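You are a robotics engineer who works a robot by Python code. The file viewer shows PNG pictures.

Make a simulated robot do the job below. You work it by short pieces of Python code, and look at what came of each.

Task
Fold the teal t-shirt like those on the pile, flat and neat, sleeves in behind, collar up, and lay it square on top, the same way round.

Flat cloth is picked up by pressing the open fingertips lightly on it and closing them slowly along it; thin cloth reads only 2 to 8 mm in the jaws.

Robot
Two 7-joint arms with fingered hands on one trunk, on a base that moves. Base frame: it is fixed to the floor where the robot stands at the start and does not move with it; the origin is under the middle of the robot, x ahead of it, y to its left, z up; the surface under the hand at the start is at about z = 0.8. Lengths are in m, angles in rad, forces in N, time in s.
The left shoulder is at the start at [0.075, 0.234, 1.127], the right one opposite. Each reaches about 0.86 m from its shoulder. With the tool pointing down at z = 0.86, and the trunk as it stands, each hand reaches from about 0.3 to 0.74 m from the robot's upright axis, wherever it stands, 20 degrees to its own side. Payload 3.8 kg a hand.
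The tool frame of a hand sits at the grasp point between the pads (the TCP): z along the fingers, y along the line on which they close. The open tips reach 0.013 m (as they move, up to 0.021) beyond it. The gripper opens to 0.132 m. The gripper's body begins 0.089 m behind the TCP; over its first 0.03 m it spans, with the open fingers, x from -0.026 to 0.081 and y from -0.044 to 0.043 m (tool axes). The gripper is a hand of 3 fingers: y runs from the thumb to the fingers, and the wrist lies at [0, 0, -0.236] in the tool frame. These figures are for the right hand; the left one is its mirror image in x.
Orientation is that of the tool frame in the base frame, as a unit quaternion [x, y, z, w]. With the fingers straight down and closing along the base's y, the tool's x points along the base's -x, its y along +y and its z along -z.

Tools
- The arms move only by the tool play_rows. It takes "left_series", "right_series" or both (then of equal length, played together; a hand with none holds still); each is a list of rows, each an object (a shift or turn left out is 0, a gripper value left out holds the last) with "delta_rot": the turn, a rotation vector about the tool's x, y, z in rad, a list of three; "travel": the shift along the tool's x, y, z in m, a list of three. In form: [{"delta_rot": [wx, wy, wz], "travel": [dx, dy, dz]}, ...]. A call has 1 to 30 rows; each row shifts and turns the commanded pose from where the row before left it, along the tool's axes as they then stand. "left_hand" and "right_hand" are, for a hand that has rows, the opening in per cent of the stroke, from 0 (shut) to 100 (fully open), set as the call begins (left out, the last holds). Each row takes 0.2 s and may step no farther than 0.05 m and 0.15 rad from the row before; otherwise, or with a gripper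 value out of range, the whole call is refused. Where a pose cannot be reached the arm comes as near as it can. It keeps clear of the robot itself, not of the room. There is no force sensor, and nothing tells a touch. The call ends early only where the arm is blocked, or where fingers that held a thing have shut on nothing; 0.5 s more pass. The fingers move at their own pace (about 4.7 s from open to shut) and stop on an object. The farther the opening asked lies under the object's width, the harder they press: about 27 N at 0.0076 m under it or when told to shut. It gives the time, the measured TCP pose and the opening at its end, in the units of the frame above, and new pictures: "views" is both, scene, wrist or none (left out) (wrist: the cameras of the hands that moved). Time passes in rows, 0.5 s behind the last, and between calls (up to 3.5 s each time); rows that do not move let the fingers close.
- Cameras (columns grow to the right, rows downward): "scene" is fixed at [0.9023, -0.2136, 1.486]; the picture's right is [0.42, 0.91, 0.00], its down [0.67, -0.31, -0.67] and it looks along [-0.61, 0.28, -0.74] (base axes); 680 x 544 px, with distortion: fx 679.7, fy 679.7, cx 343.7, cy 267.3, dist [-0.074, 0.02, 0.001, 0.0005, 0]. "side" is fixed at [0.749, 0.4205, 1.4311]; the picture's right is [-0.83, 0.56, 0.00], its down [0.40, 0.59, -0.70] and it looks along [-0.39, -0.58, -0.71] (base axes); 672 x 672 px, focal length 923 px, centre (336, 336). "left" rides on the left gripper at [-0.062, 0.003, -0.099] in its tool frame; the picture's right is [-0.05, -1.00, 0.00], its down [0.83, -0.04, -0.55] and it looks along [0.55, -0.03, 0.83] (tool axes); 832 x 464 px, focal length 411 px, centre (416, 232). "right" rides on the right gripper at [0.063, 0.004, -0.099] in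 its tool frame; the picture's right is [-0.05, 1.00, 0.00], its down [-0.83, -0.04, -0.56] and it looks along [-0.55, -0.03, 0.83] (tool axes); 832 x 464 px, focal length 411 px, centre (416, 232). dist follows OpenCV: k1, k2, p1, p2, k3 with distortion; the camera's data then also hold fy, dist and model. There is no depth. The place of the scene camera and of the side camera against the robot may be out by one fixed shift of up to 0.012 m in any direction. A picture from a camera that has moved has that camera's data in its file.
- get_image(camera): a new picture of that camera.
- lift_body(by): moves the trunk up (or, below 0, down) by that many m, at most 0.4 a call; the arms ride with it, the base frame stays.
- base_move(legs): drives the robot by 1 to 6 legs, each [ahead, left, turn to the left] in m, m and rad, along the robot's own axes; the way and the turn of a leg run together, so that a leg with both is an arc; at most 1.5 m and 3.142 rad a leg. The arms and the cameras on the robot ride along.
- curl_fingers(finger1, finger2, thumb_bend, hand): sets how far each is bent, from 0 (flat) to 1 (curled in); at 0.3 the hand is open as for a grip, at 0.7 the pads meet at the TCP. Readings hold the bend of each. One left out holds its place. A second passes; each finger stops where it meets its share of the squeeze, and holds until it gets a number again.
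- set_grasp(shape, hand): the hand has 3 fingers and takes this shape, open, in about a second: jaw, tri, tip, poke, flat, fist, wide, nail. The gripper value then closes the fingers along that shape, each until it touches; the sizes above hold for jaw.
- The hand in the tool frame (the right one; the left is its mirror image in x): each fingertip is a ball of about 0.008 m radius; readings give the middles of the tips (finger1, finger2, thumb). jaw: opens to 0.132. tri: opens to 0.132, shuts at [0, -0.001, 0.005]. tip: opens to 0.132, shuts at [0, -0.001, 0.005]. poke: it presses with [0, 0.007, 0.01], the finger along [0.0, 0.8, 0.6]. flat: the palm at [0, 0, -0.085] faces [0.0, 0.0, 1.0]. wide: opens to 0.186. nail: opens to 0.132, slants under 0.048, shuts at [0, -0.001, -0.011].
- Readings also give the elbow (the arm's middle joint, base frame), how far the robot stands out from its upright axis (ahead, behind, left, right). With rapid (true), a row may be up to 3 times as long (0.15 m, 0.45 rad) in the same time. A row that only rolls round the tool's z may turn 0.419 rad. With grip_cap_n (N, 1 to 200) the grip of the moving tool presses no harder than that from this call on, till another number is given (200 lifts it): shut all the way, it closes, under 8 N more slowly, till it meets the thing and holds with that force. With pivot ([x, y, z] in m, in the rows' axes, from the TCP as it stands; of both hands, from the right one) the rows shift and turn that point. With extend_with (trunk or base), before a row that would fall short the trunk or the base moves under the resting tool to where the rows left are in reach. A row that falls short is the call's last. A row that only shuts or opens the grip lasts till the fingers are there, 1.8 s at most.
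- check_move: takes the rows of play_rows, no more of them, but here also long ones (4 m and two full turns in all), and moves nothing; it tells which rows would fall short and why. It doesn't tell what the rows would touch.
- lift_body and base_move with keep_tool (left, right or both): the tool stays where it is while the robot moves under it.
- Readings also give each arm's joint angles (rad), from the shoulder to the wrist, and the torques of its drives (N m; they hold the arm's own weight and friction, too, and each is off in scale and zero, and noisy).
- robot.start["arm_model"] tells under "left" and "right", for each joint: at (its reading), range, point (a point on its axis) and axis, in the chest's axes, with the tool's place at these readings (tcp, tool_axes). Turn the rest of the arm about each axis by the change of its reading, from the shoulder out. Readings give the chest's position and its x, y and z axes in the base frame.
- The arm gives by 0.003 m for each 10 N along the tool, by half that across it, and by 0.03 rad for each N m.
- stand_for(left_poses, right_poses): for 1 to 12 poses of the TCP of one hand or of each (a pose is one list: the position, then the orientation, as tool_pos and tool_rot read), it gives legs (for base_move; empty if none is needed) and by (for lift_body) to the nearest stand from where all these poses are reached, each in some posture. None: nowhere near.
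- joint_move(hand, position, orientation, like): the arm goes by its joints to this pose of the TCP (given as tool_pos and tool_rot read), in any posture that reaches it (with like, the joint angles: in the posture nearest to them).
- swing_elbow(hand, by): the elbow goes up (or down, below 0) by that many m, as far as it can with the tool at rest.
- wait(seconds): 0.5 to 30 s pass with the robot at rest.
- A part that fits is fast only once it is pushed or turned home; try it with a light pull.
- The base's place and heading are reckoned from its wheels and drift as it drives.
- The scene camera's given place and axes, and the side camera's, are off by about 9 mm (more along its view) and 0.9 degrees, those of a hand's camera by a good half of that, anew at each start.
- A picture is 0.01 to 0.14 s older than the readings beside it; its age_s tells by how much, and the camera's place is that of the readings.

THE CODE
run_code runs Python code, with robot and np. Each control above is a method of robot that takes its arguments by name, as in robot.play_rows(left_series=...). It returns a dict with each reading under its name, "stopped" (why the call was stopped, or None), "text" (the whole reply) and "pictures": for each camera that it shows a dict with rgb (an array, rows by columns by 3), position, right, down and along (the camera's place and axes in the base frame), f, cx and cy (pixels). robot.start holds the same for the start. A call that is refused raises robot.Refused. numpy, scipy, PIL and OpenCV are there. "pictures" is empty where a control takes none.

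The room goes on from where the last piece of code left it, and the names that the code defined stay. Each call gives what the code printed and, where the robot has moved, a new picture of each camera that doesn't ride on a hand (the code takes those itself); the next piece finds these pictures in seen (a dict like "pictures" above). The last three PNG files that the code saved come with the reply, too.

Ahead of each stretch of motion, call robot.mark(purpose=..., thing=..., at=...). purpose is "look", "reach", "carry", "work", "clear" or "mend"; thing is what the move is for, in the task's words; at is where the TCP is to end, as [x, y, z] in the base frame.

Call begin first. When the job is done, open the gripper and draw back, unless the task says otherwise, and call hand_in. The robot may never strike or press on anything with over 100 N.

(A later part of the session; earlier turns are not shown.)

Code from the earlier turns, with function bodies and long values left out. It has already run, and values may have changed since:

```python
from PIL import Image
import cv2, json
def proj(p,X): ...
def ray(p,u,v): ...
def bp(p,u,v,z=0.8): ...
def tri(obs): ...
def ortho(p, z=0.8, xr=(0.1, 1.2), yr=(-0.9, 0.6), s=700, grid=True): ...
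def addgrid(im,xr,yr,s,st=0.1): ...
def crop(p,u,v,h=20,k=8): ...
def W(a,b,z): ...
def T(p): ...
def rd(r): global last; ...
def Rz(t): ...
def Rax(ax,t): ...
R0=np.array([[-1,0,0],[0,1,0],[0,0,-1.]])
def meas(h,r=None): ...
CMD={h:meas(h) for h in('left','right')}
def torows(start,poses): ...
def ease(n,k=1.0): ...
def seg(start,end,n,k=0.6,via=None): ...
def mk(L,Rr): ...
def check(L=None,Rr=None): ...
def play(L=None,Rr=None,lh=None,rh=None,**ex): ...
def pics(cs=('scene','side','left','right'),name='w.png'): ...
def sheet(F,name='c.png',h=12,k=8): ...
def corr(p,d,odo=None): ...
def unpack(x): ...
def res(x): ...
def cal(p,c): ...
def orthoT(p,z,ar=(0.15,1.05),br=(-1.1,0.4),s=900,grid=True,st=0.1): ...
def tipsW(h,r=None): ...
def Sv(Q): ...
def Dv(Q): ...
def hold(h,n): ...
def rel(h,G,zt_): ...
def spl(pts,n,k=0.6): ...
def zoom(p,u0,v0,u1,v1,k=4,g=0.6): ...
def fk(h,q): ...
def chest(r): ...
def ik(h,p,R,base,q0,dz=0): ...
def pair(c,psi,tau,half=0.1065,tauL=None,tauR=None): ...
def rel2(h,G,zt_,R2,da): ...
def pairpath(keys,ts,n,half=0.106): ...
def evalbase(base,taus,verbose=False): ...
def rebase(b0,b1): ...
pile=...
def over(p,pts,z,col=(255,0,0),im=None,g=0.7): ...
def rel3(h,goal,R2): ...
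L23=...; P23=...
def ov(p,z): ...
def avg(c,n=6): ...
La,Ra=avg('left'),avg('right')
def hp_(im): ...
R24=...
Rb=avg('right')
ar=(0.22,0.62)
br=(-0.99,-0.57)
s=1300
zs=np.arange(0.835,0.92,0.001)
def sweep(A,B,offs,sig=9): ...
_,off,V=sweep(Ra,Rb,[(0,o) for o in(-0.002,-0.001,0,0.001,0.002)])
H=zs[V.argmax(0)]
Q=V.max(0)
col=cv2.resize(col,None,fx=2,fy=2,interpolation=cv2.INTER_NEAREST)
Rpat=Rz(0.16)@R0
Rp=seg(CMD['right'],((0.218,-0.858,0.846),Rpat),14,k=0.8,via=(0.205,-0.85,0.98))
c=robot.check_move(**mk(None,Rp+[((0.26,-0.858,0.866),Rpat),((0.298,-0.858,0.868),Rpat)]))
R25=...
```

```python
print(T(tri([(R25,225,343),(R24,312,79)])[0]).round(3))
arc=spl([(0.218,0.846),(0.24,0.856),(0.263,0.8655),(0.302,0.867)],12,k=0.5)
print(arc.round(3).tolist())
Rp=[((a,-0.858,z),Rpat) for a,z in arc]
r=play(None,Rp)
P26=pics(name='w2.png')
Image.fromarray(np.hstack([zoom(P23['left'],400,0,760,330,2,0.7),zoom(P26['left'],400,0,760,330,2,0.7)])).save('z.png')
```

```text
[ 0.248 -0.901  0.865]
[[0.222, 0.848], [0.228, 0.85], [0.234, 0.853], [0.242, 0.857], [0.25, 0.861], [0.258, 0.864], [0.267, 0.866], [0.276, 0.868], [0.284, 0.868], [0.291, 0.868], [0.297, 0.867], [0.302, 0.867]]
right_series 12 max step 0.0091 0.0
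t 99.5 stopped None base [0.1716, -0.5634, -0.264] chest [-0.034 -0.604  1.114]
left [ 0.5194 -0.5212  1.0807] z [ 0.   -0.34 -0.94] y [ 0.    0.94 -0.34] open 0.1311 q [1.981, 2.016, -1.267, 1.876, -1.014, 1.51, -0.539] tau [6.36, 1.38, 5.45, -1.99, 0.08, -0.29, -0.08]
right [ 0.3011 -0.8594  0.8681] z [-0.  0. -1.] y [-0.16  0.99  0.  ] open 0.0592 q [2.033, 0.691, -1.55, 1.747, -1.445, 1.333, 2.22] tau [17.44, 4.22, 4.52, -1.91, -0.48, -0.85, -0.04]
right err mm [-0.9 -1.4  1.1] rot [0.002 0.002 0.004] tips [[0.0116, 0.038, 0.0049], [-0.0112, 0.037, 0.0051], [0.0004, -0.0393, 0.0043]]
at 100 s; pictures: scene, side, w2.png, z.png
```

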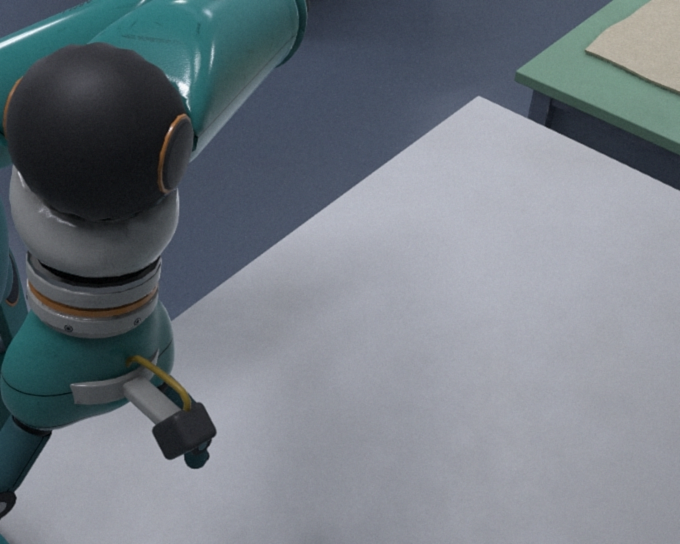

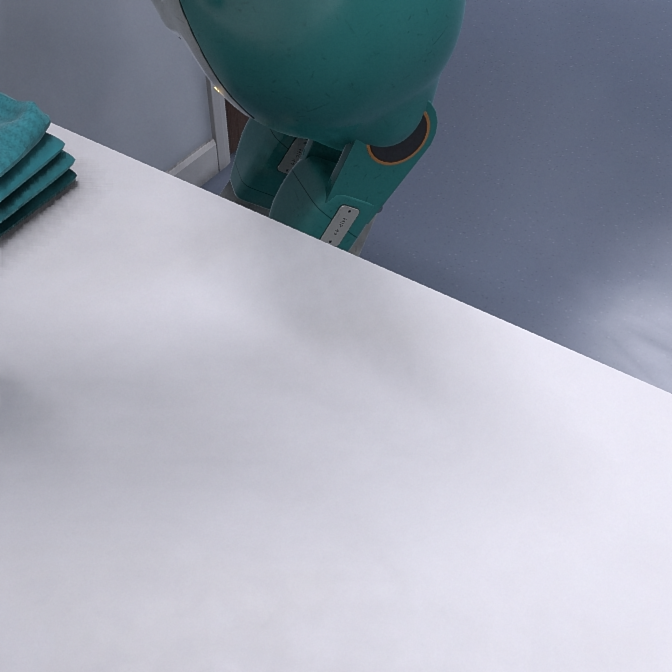

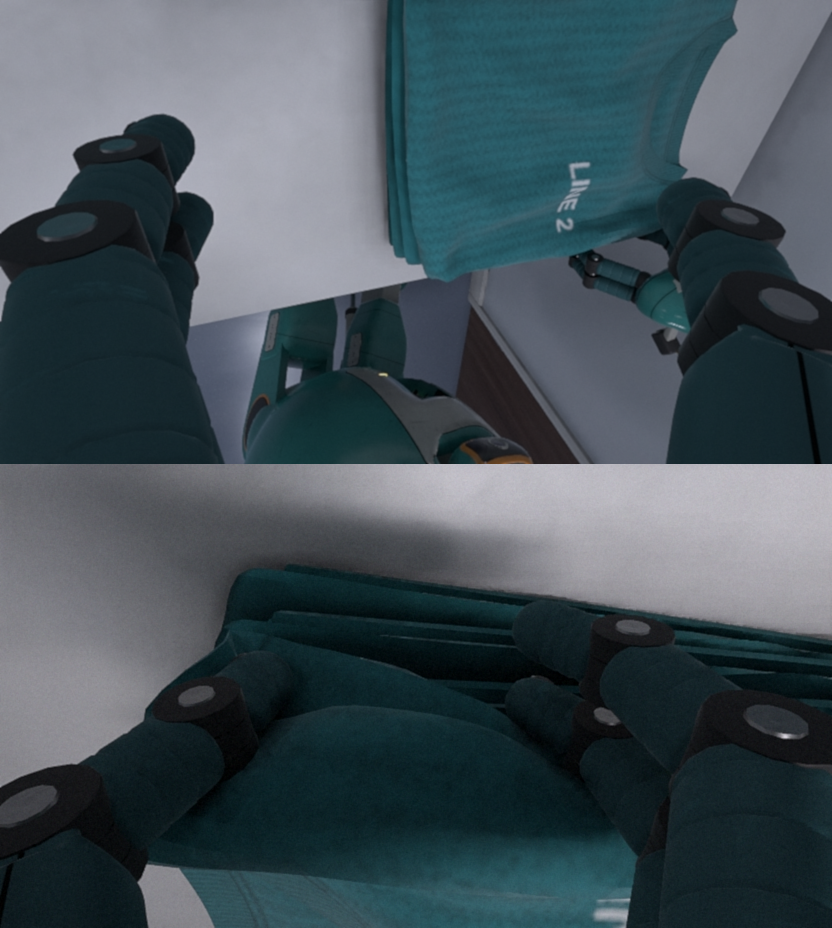

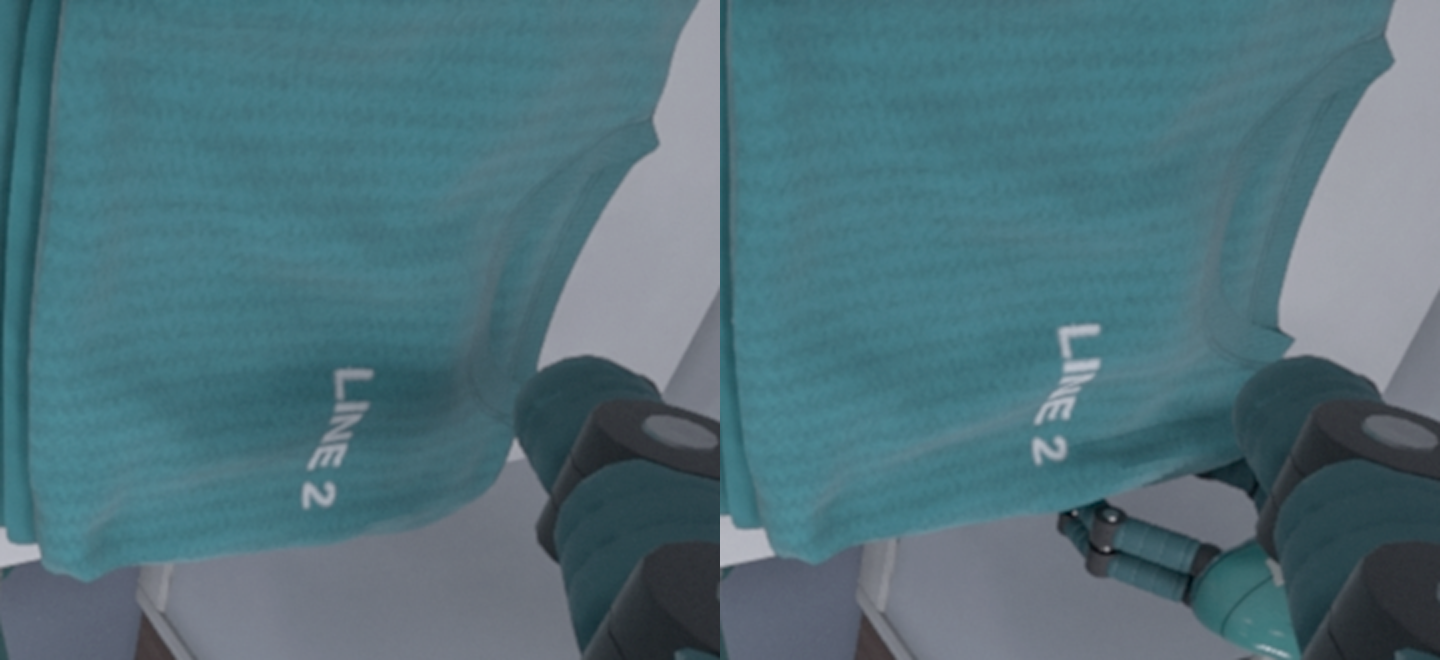

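```python
Image.fromarray(np.hstack([zoom(P23['side'],0,70,110,260,6,0.7),zoom(P26['side'],0,70,110,260,6,0.7)])).save('z.png')
Image.fromarray(np.hstack([zoom(P23['left'],370,0,470,300,4,0.6),zoom(P26['left'],370,0,470,300,4,0.6)])).save('z2.png')
R26=cal(P26['right'],'right');L26=cal(P26['left'],'left')
Image.fromarray(over(R26,pile+[0.001,0.003],0.8485,g=0.5)).resize((1664,928),Image.LANCZOS).save('o.png')
print('far tip',T(bp(L23,730,70,0.851)).round(3),T(bp(L26,737,30,0.851)).round(3),'L',T(bp(L23,568,185,0.876)).round(3),T(bp(L26,570,164,0.876)).round(3))
```

```text
far tip [ 0.491 -0.971  0.851] [ 0.53  -0.954  0.851] L [ 0.389 -0.767  0.876] [ 0.413 -0.762  0.876]
at 100 s; pictures: z.png, z2.png, o.png
```

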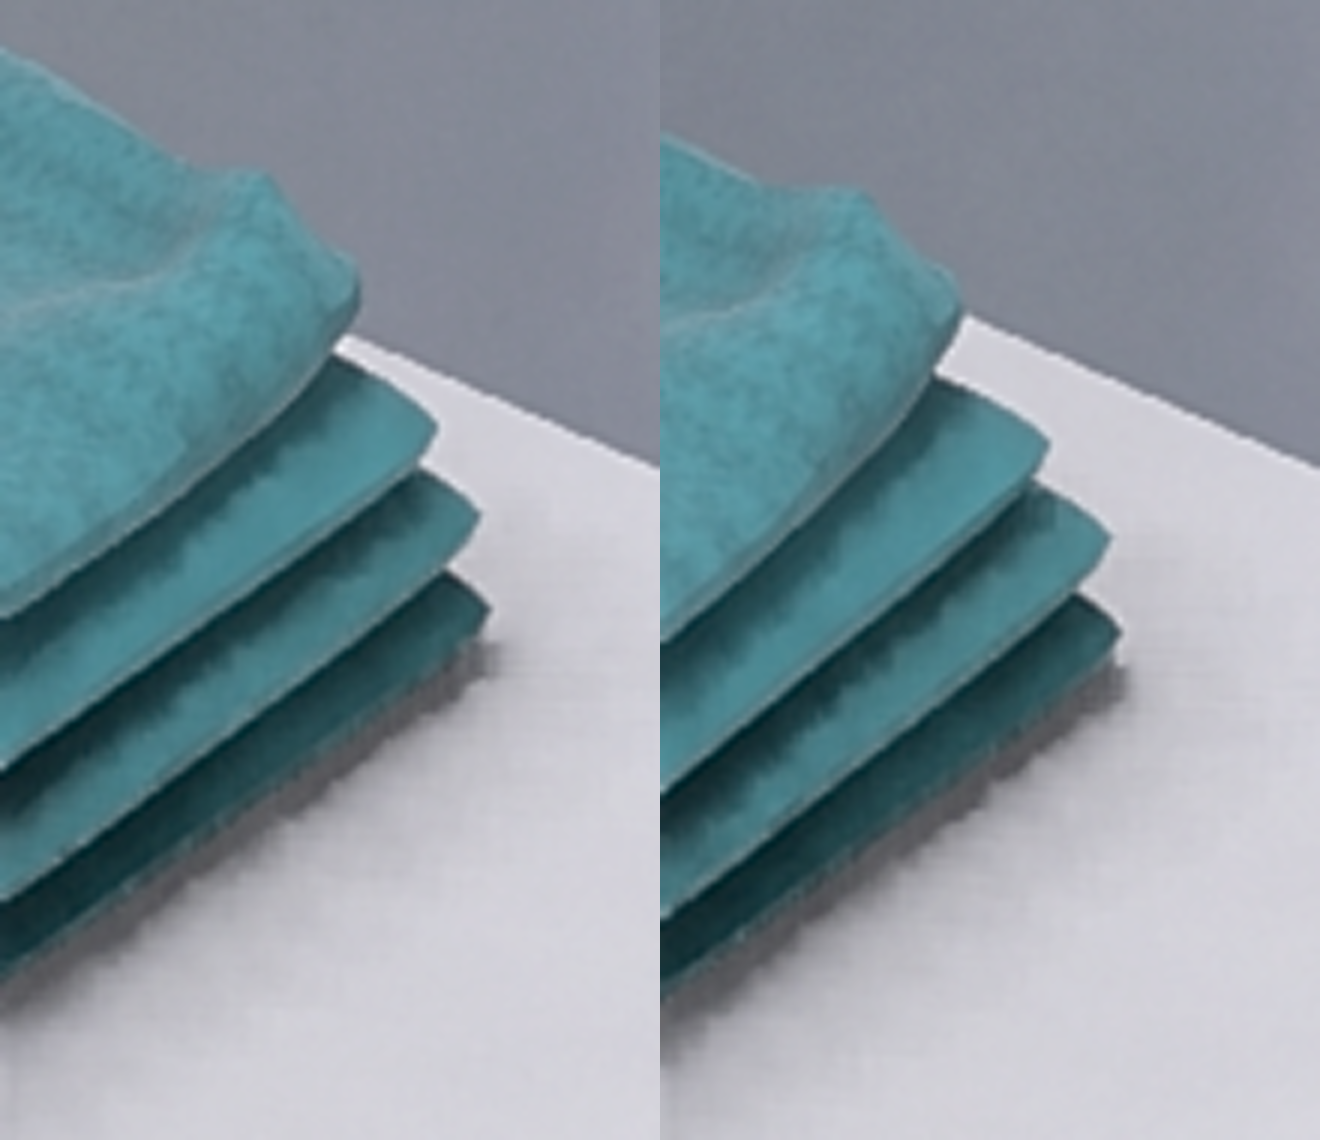

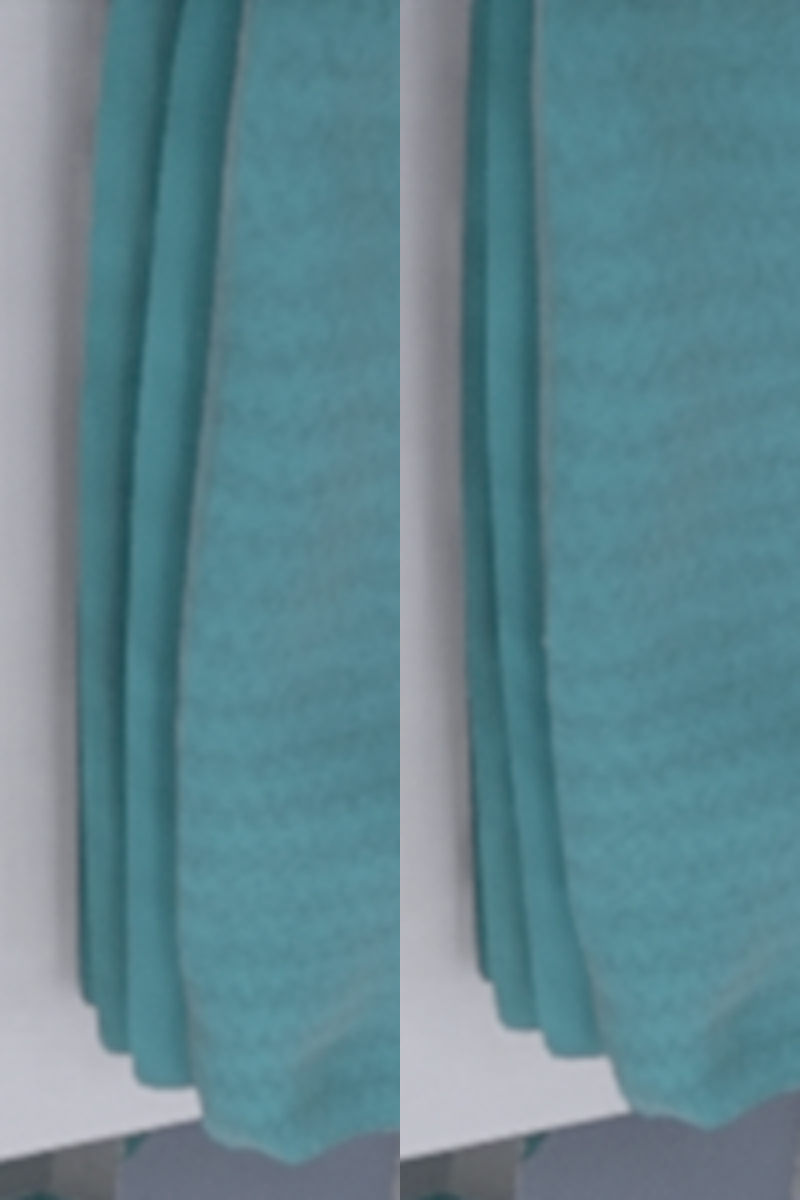

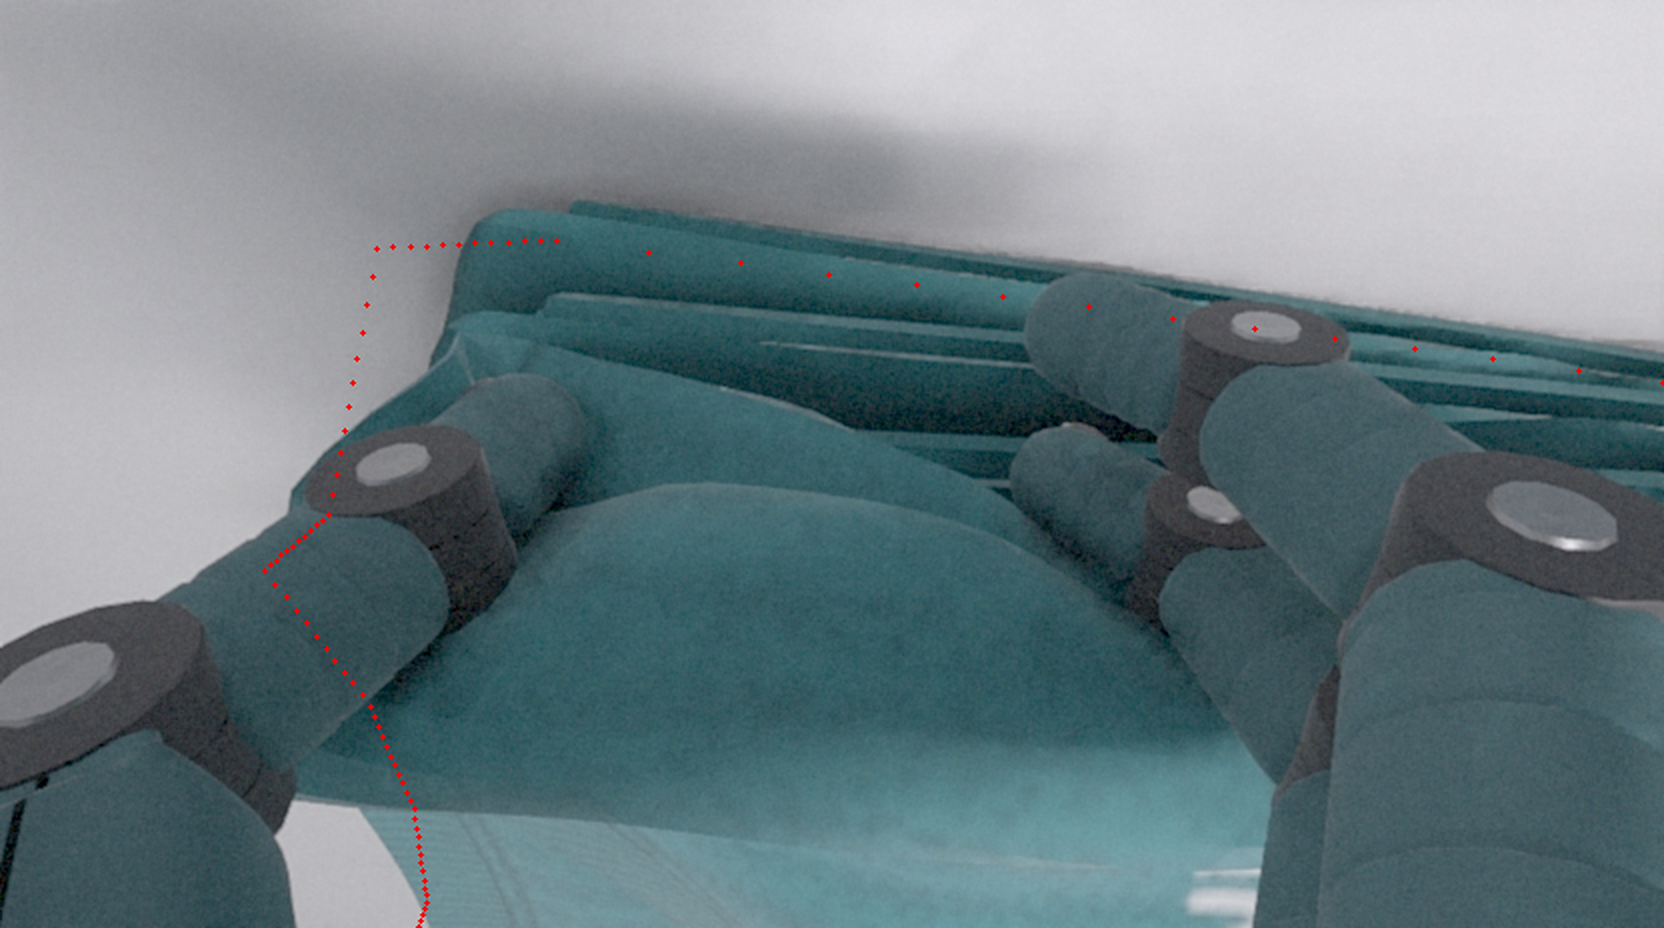

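```python
p,R=CMD['right']
Rp=seg((p,R),(p+[-0.03,0,0.006],R),4,k=0.5)
Rp+=seg(Rp[-1],((0.23,-0.79,1.11),Rax([1,0,0],-0.1)@R0),20,k=0.8,via=(0.22,-0.85,0.92))
RL=Rax([1,0,0],-0.55)@R0
Lp=seg(CMD['left'],((0.655,-0.855,0.93),RL),24,k=0.8,via=(0.62,-0.75,1.06))
c=robot.check_move(**mk(Lp+[((0.655,-0.855,0.822),RL),((0.58,-0.855,0.822),RL)],Rp+[Rp[-1]]*2));print(c['text'])
if 'every row is in reach' in c['text']:
    robot.mark(purpose='mend',thing='pile of folded t-shirts: push it back square',at=W(0.582,-0.855,0.822).tolist())
    r=play(Lp,Rp,lh=0,rh=100)
    P27=pics(name='w2.png')
    R27=cal(P27['right'],'right');L27=cal(P27['left'],'left')
    Image.fromarray(zoom(R27,130,0,760,400,2,0.7)).save('z.png')
    Image.fromarray(over(L27,pile+[0.003,0.003],0.8485,g=0.6)).resize((1664,928),Image.LANCZOS).save('o.png')
```

```text
left_series 26 max step 0.108 0.012
right_series 26 max step 0.0199 0.013
every row is in reach
left fingertips at the last pose, as now bent (base frame): [[0.849, -0.513, 0.779], [0.826, -0.522, 0.78], [0.885, -0.635, 0.858]]
right fingertips at the last pose, as now bent (base frame): [[0.486, -0.616, 1.101], [0.509, -0.608, 1.102], [0.526, -0.682, 1.11]]
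left_series 24 max step 0.0235 0.012
right_series 24 max step 0.0199 0.013
t 104.9 stopped None base [0.1716, -0.5634, -0.264] chest [-0.034 -0.604  1.114]
left [ 0.6552 -0.8555  0.9303] z [-0.01 -0.52 -0.85] y [-0.    0.85 -0.52] open 0.0 q [1.798, 0.956, -1.279, 0.876, -1.185, 1.129, -0.681] tau [19.21, 6.52, 4.63, -0.01, 0.13, -0.45, 0.0]
right [ 0.2295 -0.7917  1.1101] z [-0.  -0.1 -1. ] y [-0.   1.  -0.1] open 0.1315 q [2.492, 0.745, -1.311, 1.813, -1.009, 1.695, 2.559] tau [13.84, 4.06, 3.5, -3.0, -0.07, 0.14, -0.02]
left err mm [ 0.2 -0.5  0.3] rot [ 0.004  0.005 -0.002] tips [[-0.012, 0.0022, 0.0043], [0.0121, 0.0016, 0.004], [0.0005, -0.0053, 0.003]]
right err mm [-0.5 -1.7  0.1] rot [0.001 0.003 0.002] tips [[0.0118, 0.0736, 0.006], [-0.0118, 0.0734, 0.0049], [0.0001, -0.0753, 0.0046]]
at 105 s; pictures: scene, side, w2.png, z.png, o.png
```

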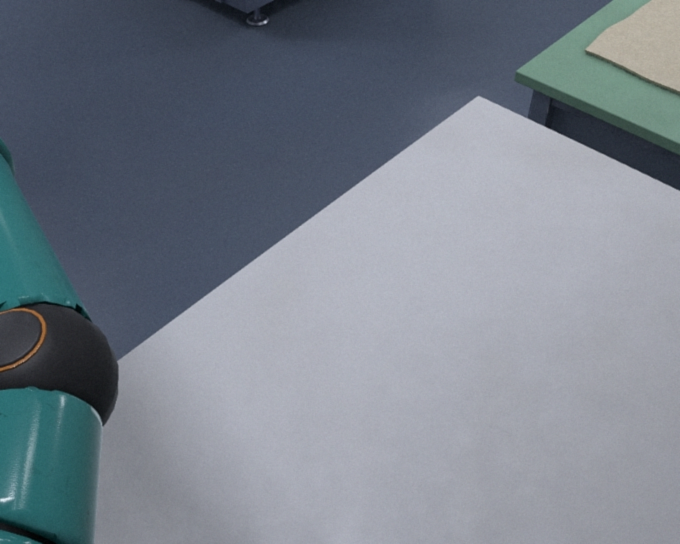

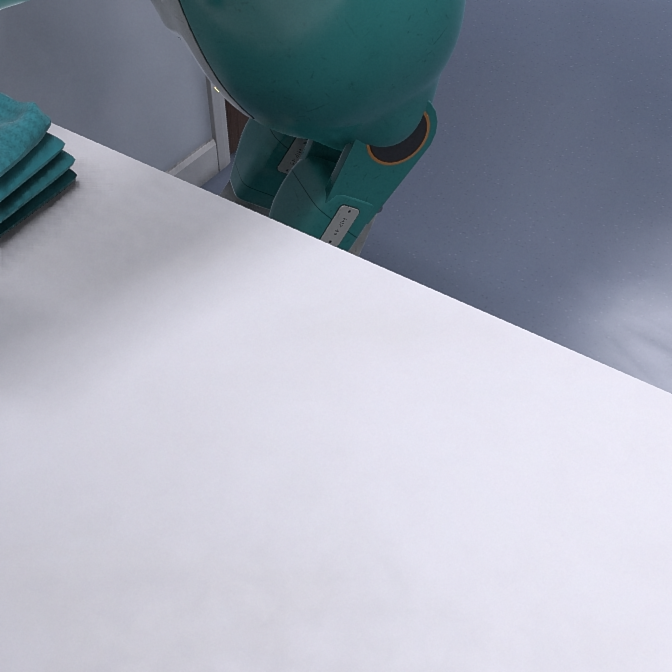

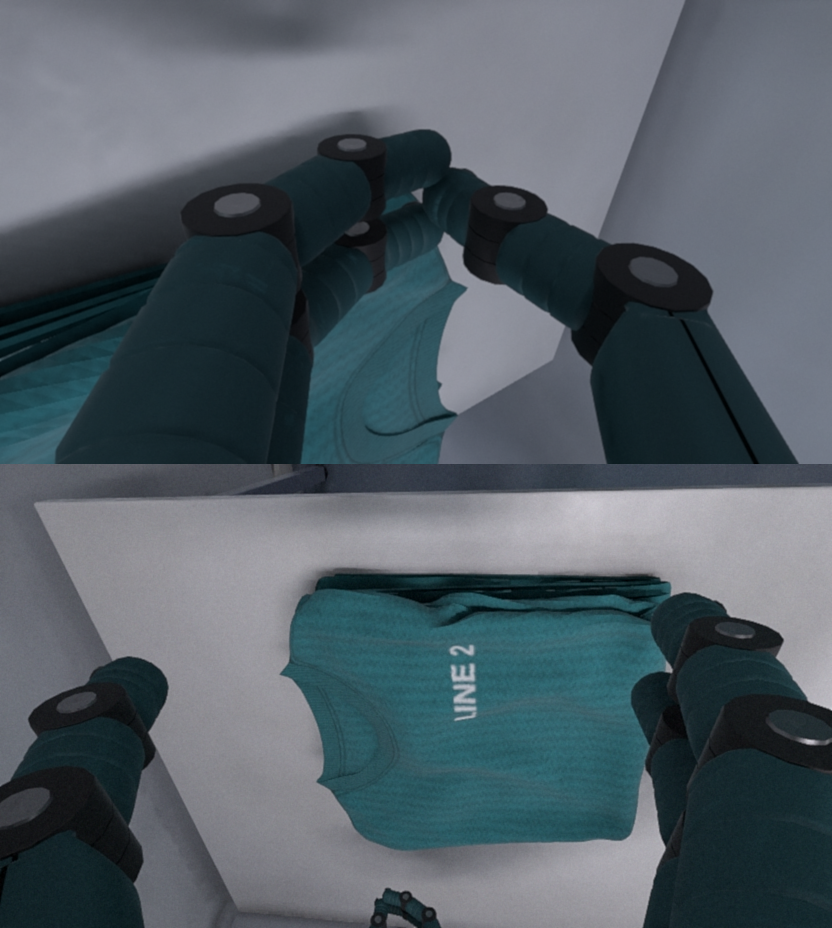

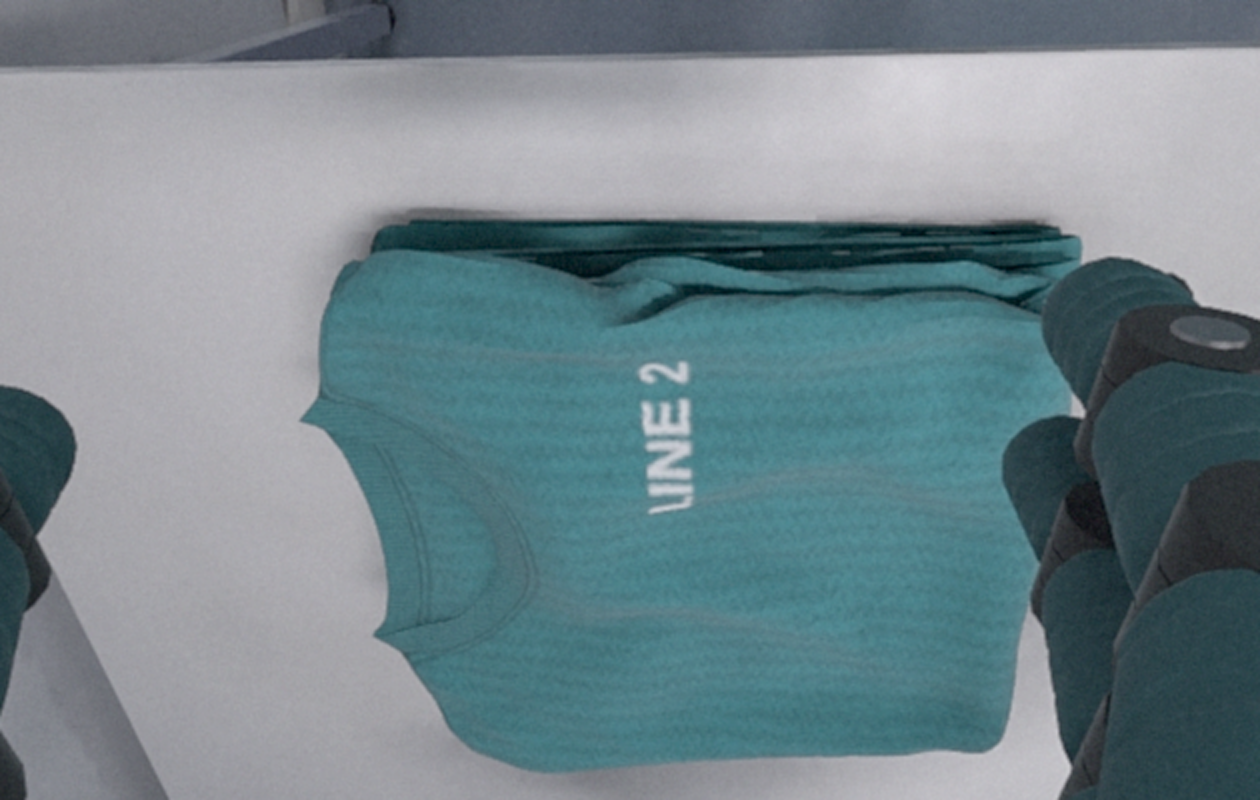

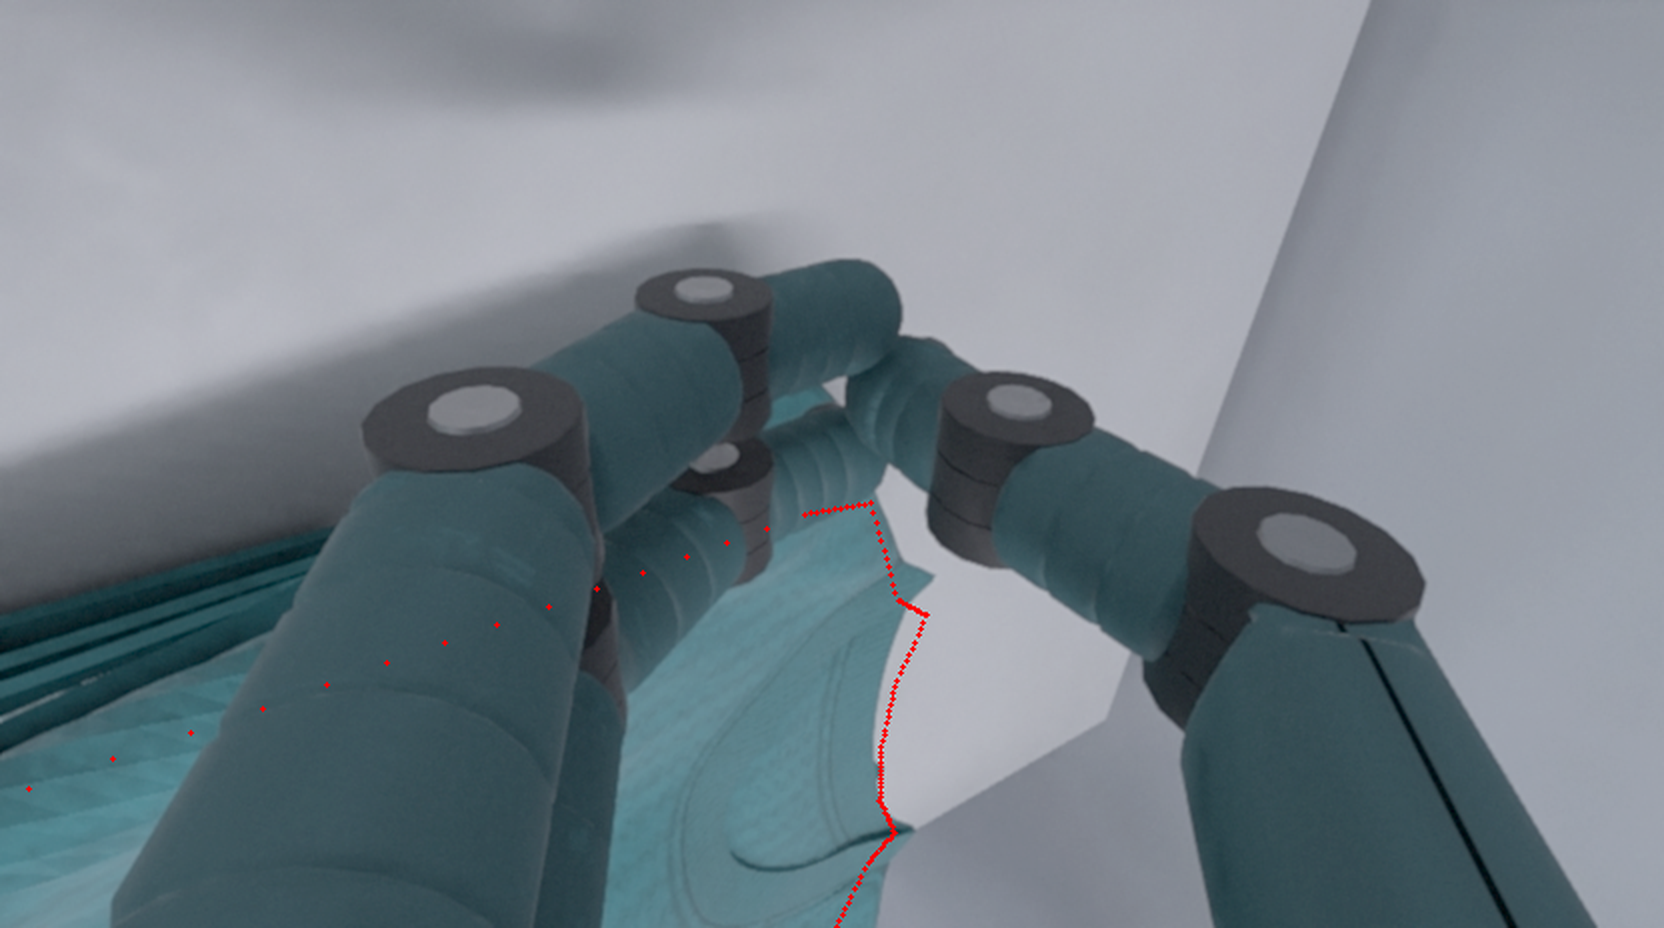

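```python
def z2p(x,y): return 130+x/2,y/2
for n,A,B,z in[('tipN',(277,344),(302,419),0.853),('tipF',(337,582),(375,635),0.853),('lobe',(365,158),(410,250),0.867),('lobe2',(500,175),(520,262),0.872),('farsh',(510,738),(545,772),0.887),('farcorner',(955,738),(990,752),0.882),('bottom shirt near-left',(1055,208),(1055,228),0.808),('bottom near collar end',(620,191),(412,220),0.808)]:
    print(n,T(bp(R24,*z2p(*A),z)).round(3),T(bp(R27,*z2p(*B),z)).round(3))
Dc=cal(P27['side'],'side')
for n,a,b,z in[('top',(73,141),(65,143.7),0.846),('mid',(80,155.5),(75.3,159.5),0.828),('bot',(81.7,171.5),(76.8,175.5),0.81)]:
    print(n,(T(bp(Dc,*b,z))-T(bp(Dc,*a,z))).round(4))
print('far side',[T(bp(L27,*uv,z)).round(3) for uv,z in[((0,308),0.803),((160,266),0.803),((0,362),0.848),((130,300),0.848),((410,195),0.87)]])
```

```text
tipN [ 0.336 -0.963  0.853] [ 0.378 -0.96   0.853]
tipF [ 0.49  -0.965  0.853] [ 0.531 -0.949  0.853]
lobe [ 0.247 -0.897  0.867] [ 0.285 -0.884  0.867]
lobe2 [ 0.254 -0.842  0.872] [ 0.289 -0.836  0.872]
farsh [ 0.58  -0.863  0.887] [ 0.609 -0.844  0.887]
farcorner [ 0.565 -0.608  0.882] [ 0.575 -0.587  0.882]
bottom shirt near-left [ 0.289 -0.601  0.808] [ 0.298 -0.598  0.808]
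bottom near collar end [ 0.278 -0.798  0.808] [ 0.29  -0.9    0.808]
top [ 0.0086 -0.0037  0.    ]
mid [0.0085 0.0011 0.    ]
bot [0.0085 0.0008 0.    ]
far side [array([ 0.571, -0.71 ,  0.803]), array([ 0.571, -0.775,  0.803]), array([ 0.577, -0.719,  0.848]), array([ 0.589, -0.765,  0.848]), array([ 0.62 , -0.887,  0.87 ])]
at 105 s; pictures: none, as the robot has not moved
```

```python
arc=spl([(0.655,0.93),(0.655,0.87),(0.645,0.842),(0.62,0.836),(0.589,0.836)],16,k=0.7)
print(arc.round(3).tolist())
bs=-0.855-0.01*np.minimum(1,np.arange(1,17)/6)
Lp=[((a,b,max(z,0.835)),RL) for (a,z),b in zip(arc,bs)]
c=robot.check_move(**mk(Lp,None));print(c['text'])
if 'every row is in reach' in c['text']:
    r=play(Lp,None)
    P28=pics(name='w2.png')
    R28=cal(P28['right'],'right')
    Image.fromarray(np.vstack([zoom(R24,200,40,720,400,2,0.7),zoom(R28,200,40,720,400,2,0.7)])).save('z.png')
    Image.fromarray(np.hstack([zoom(P23['side'],0,70,110,260,5,0.7),zoom(P28['side'],0,70,110,260,5,0.7)])).save('z2.png')
```

```text
[[0.655, 0.926], [0.656, 0.921], [0.656, 0.913], [0.656, 0.904], [0.656, 0.894], [0.656, 0.882], [0.655, 0.869], [0.653, 0.856], [0.648, 0.845], [0.639, 0.839], [0.627, 0.836], [0.616, 0.836], [0.606, 0.836], [0.599, 0.836], [0.593, 0.836], [0.589, 0.836]]
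left_series 16 max step 0.0134 0.0
every row is in reach
left fingertips at the last pose, as now bent (base frame): [[0.884, -0.575, 0.832], [0.861, -0.584, 0.832], [0.875, -0.585, 0.836]]
left_series 16 max step 0.0134 0.0
t 108.5 stopped None base [0.1715, -0.5634, -0.264] chest [-0.034 -0.604  1.114]
left [ 0.5892 -0.8657  0.8361] z [-0.   -0.53 -0.85] y [ 0.    0.85 -0.53] open 0.0 q [1.677, 1.011, -1.389, 1.232, -1.295, 0.836, -0.443] tau [17.32, 5.86, 5.35, 0.12, 0.38, -0.08, -0.05]
right [ 0.2296 -0.7916  1.1103] z [-0.  -0.1 -1. ] y [-0.   1.  -0.1] open 0.1315 q [2.515, 0.75, -1.333, 1.812, -0.997, 1.679, 2.55] tau [13.37, 3.86, 3.74, -2.7, -0.06, 0.15, -0.03]
left err mm [ 0.2 -0.7  0.1] rot [-0.003  0.    -0.002] tips [[-0.0121, 0.001, 0.0049], [0.0132, 0.0, 0.0049], [0.0, -0.0034, 0.0034]]
at 109 s; pictures: scene, side, w2.png, z.png, z2.png
```

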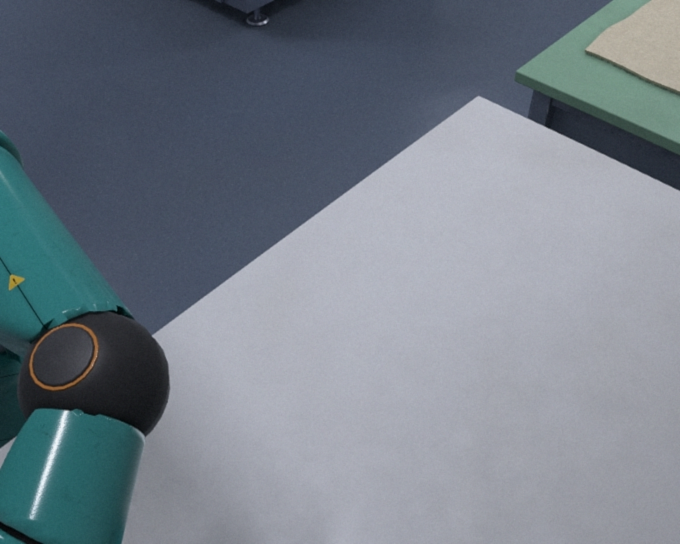

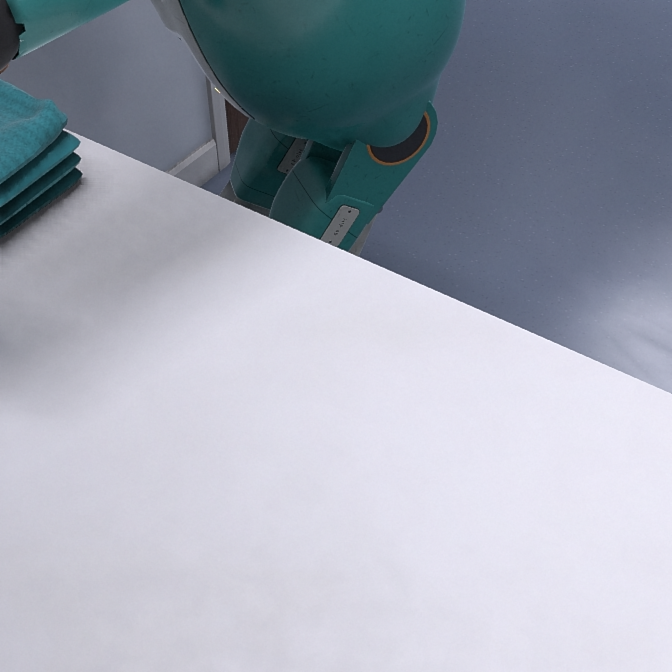

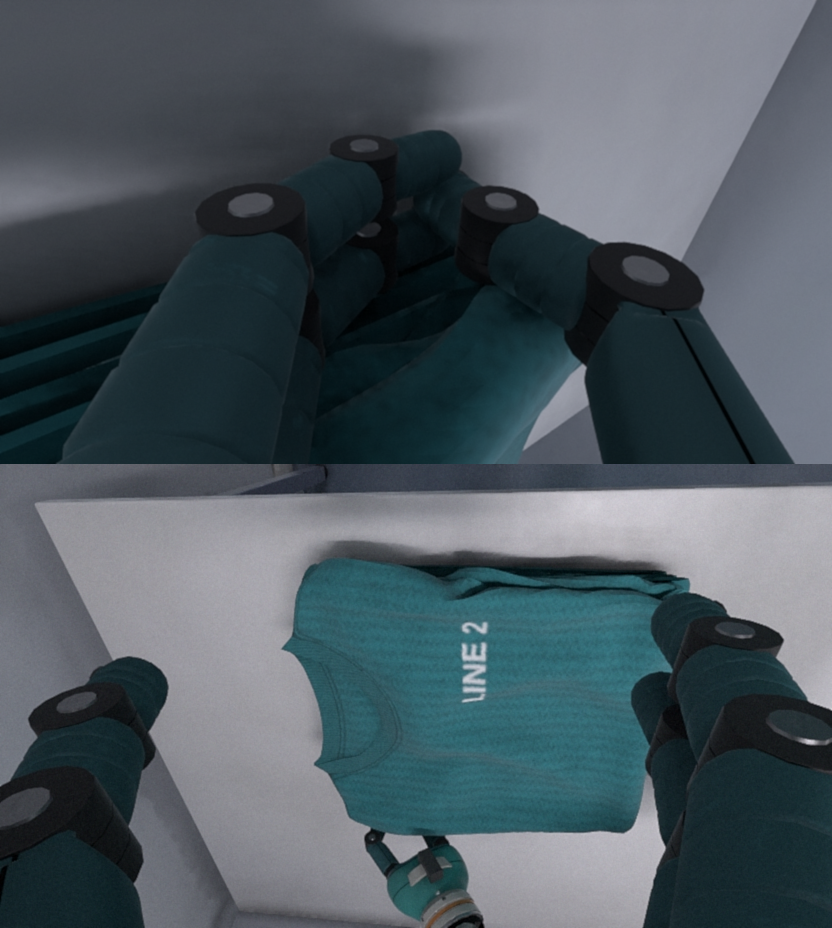

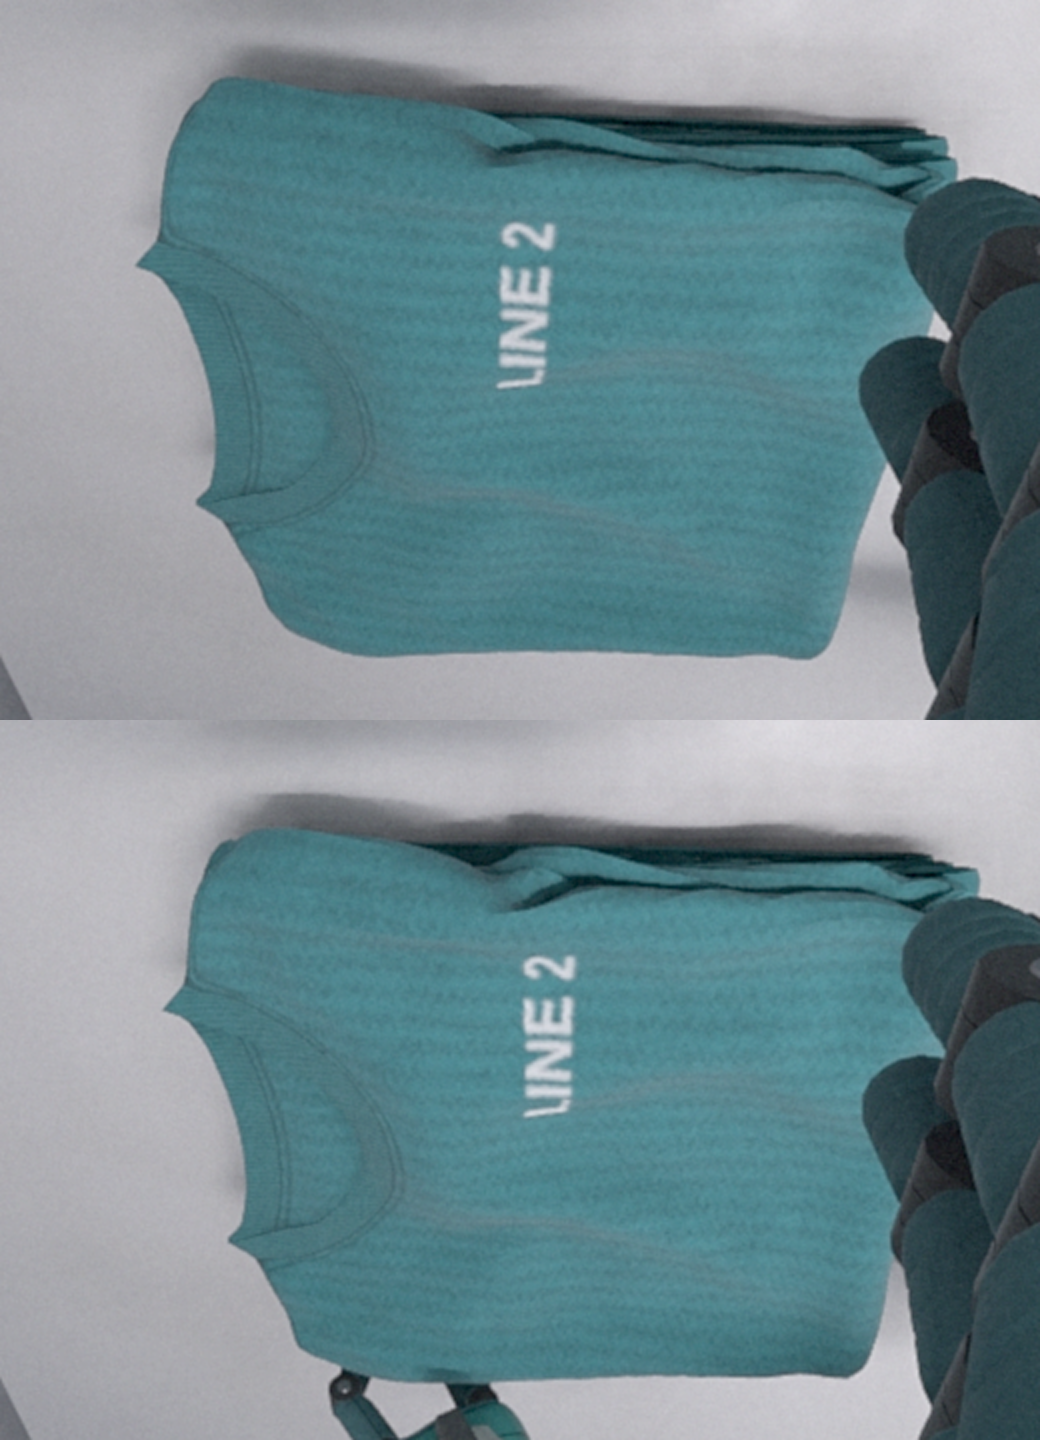

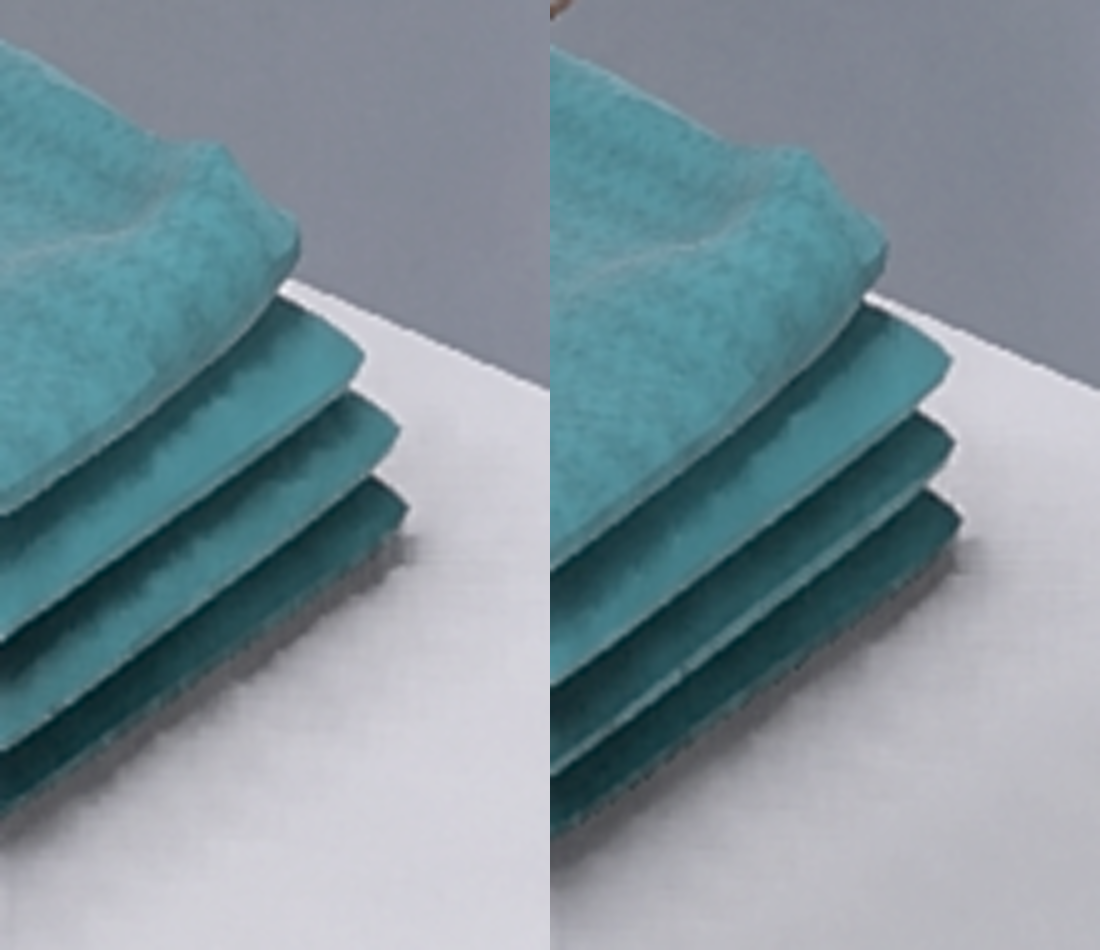

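```python
p,R=CMD['left']
Lp=seg((p,R),(p+[0.045,0,0.012],R),4,k=0.4)
Lp+=seg(Lp[-1],((0.58,-0.68,1.10),Rax([1,0,0],-0.25)@R0),20,k=0.7,via=(0.665,-0.85,0.98))
# fingers open slowly: check that the lower tips stay over the table
print(np.array([q[0] for q in Lp]).round(3)[:10].tolist())
c=robot.check_move(**mk(Lp,None));print(c['text'])
if 'every row is in reach' in c['text']:
    robot.mark(purpose='clear',thing='pile of folded t-shirts',at=W(0.58,-0.68,1.10).tolist())
    r=play(Lp,None,lh=100)
    P29=pics(name='w2.png')
    R29=cal(P29['right'],'right');L29=cal(P29['left'],'left')
    ar=(0.22,0.63);br=(-1.0,-0.56);s=1700
    Image.fromarray(np.hstack([ov(R29,0.865),ov(L29,0.865)])).save('o.png')
```

```text
[[0.599, -0.865, 0.839], [0.612, -0.865, 0.842], [0.624, -0.865, 0.845], [0.634, -0.865, 0.848], [0.635, -0.864, 0.853], [0.637, -0.863, 0.861], [0.639, -0.861, 0.871], [0.64, -0.858, 0.883], [0.641, -0.854, 0.896], [0.642, -0.849, 0.911]]
left_series 24 max step 0.0228 0.02
every row is in reach
left fingertips at the last pose, as now bent (base frame): [[0.805, -0.407, 1.096], [0.783, -0.417, 1.096], [0.795, -0.415, 1.098]]
left_series 24 max step 0.0228 0.02
t 113.7 stopped None base [0.1716, -0.5634, -0.264] chest [-0.034 -0.604  1.114]
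left [ 0.5793 -0.6807  1.1008] z [ 0.   -0.24 -0.97] y [-0.    0.97 -0.24] open 0.1307 q [2.131, 1.415, -1.332, 1.407, -1.189, 1.637, -0.391] tau [13.63, 1.64, 5.42, -1.31, 0.17, -0.16, -0.02]
right [ 0.2295 -0.7914  1.1102] z [-0.  -0.1 -1. ] y [-0.   1.  -0.1] open 0.1315 q [2.512, 0.75, -1.333, 1.813, -0.997, 1.677, 2.55] tau [14.21, 4.16, 3.62, -2.7, -0.03, 0.16, -0.05]
left err mm [-0.7 -0.7  0.8] rot [ 0.005 -0.001  0.   ] tips [[-0.0117, 0.074, 0.0053], [0.0124, 0.0746, 0.0049], [0.0005, -0.0752, 0.0041]]
at 114 s; pictures: scene, side, w2.png, o.png
```

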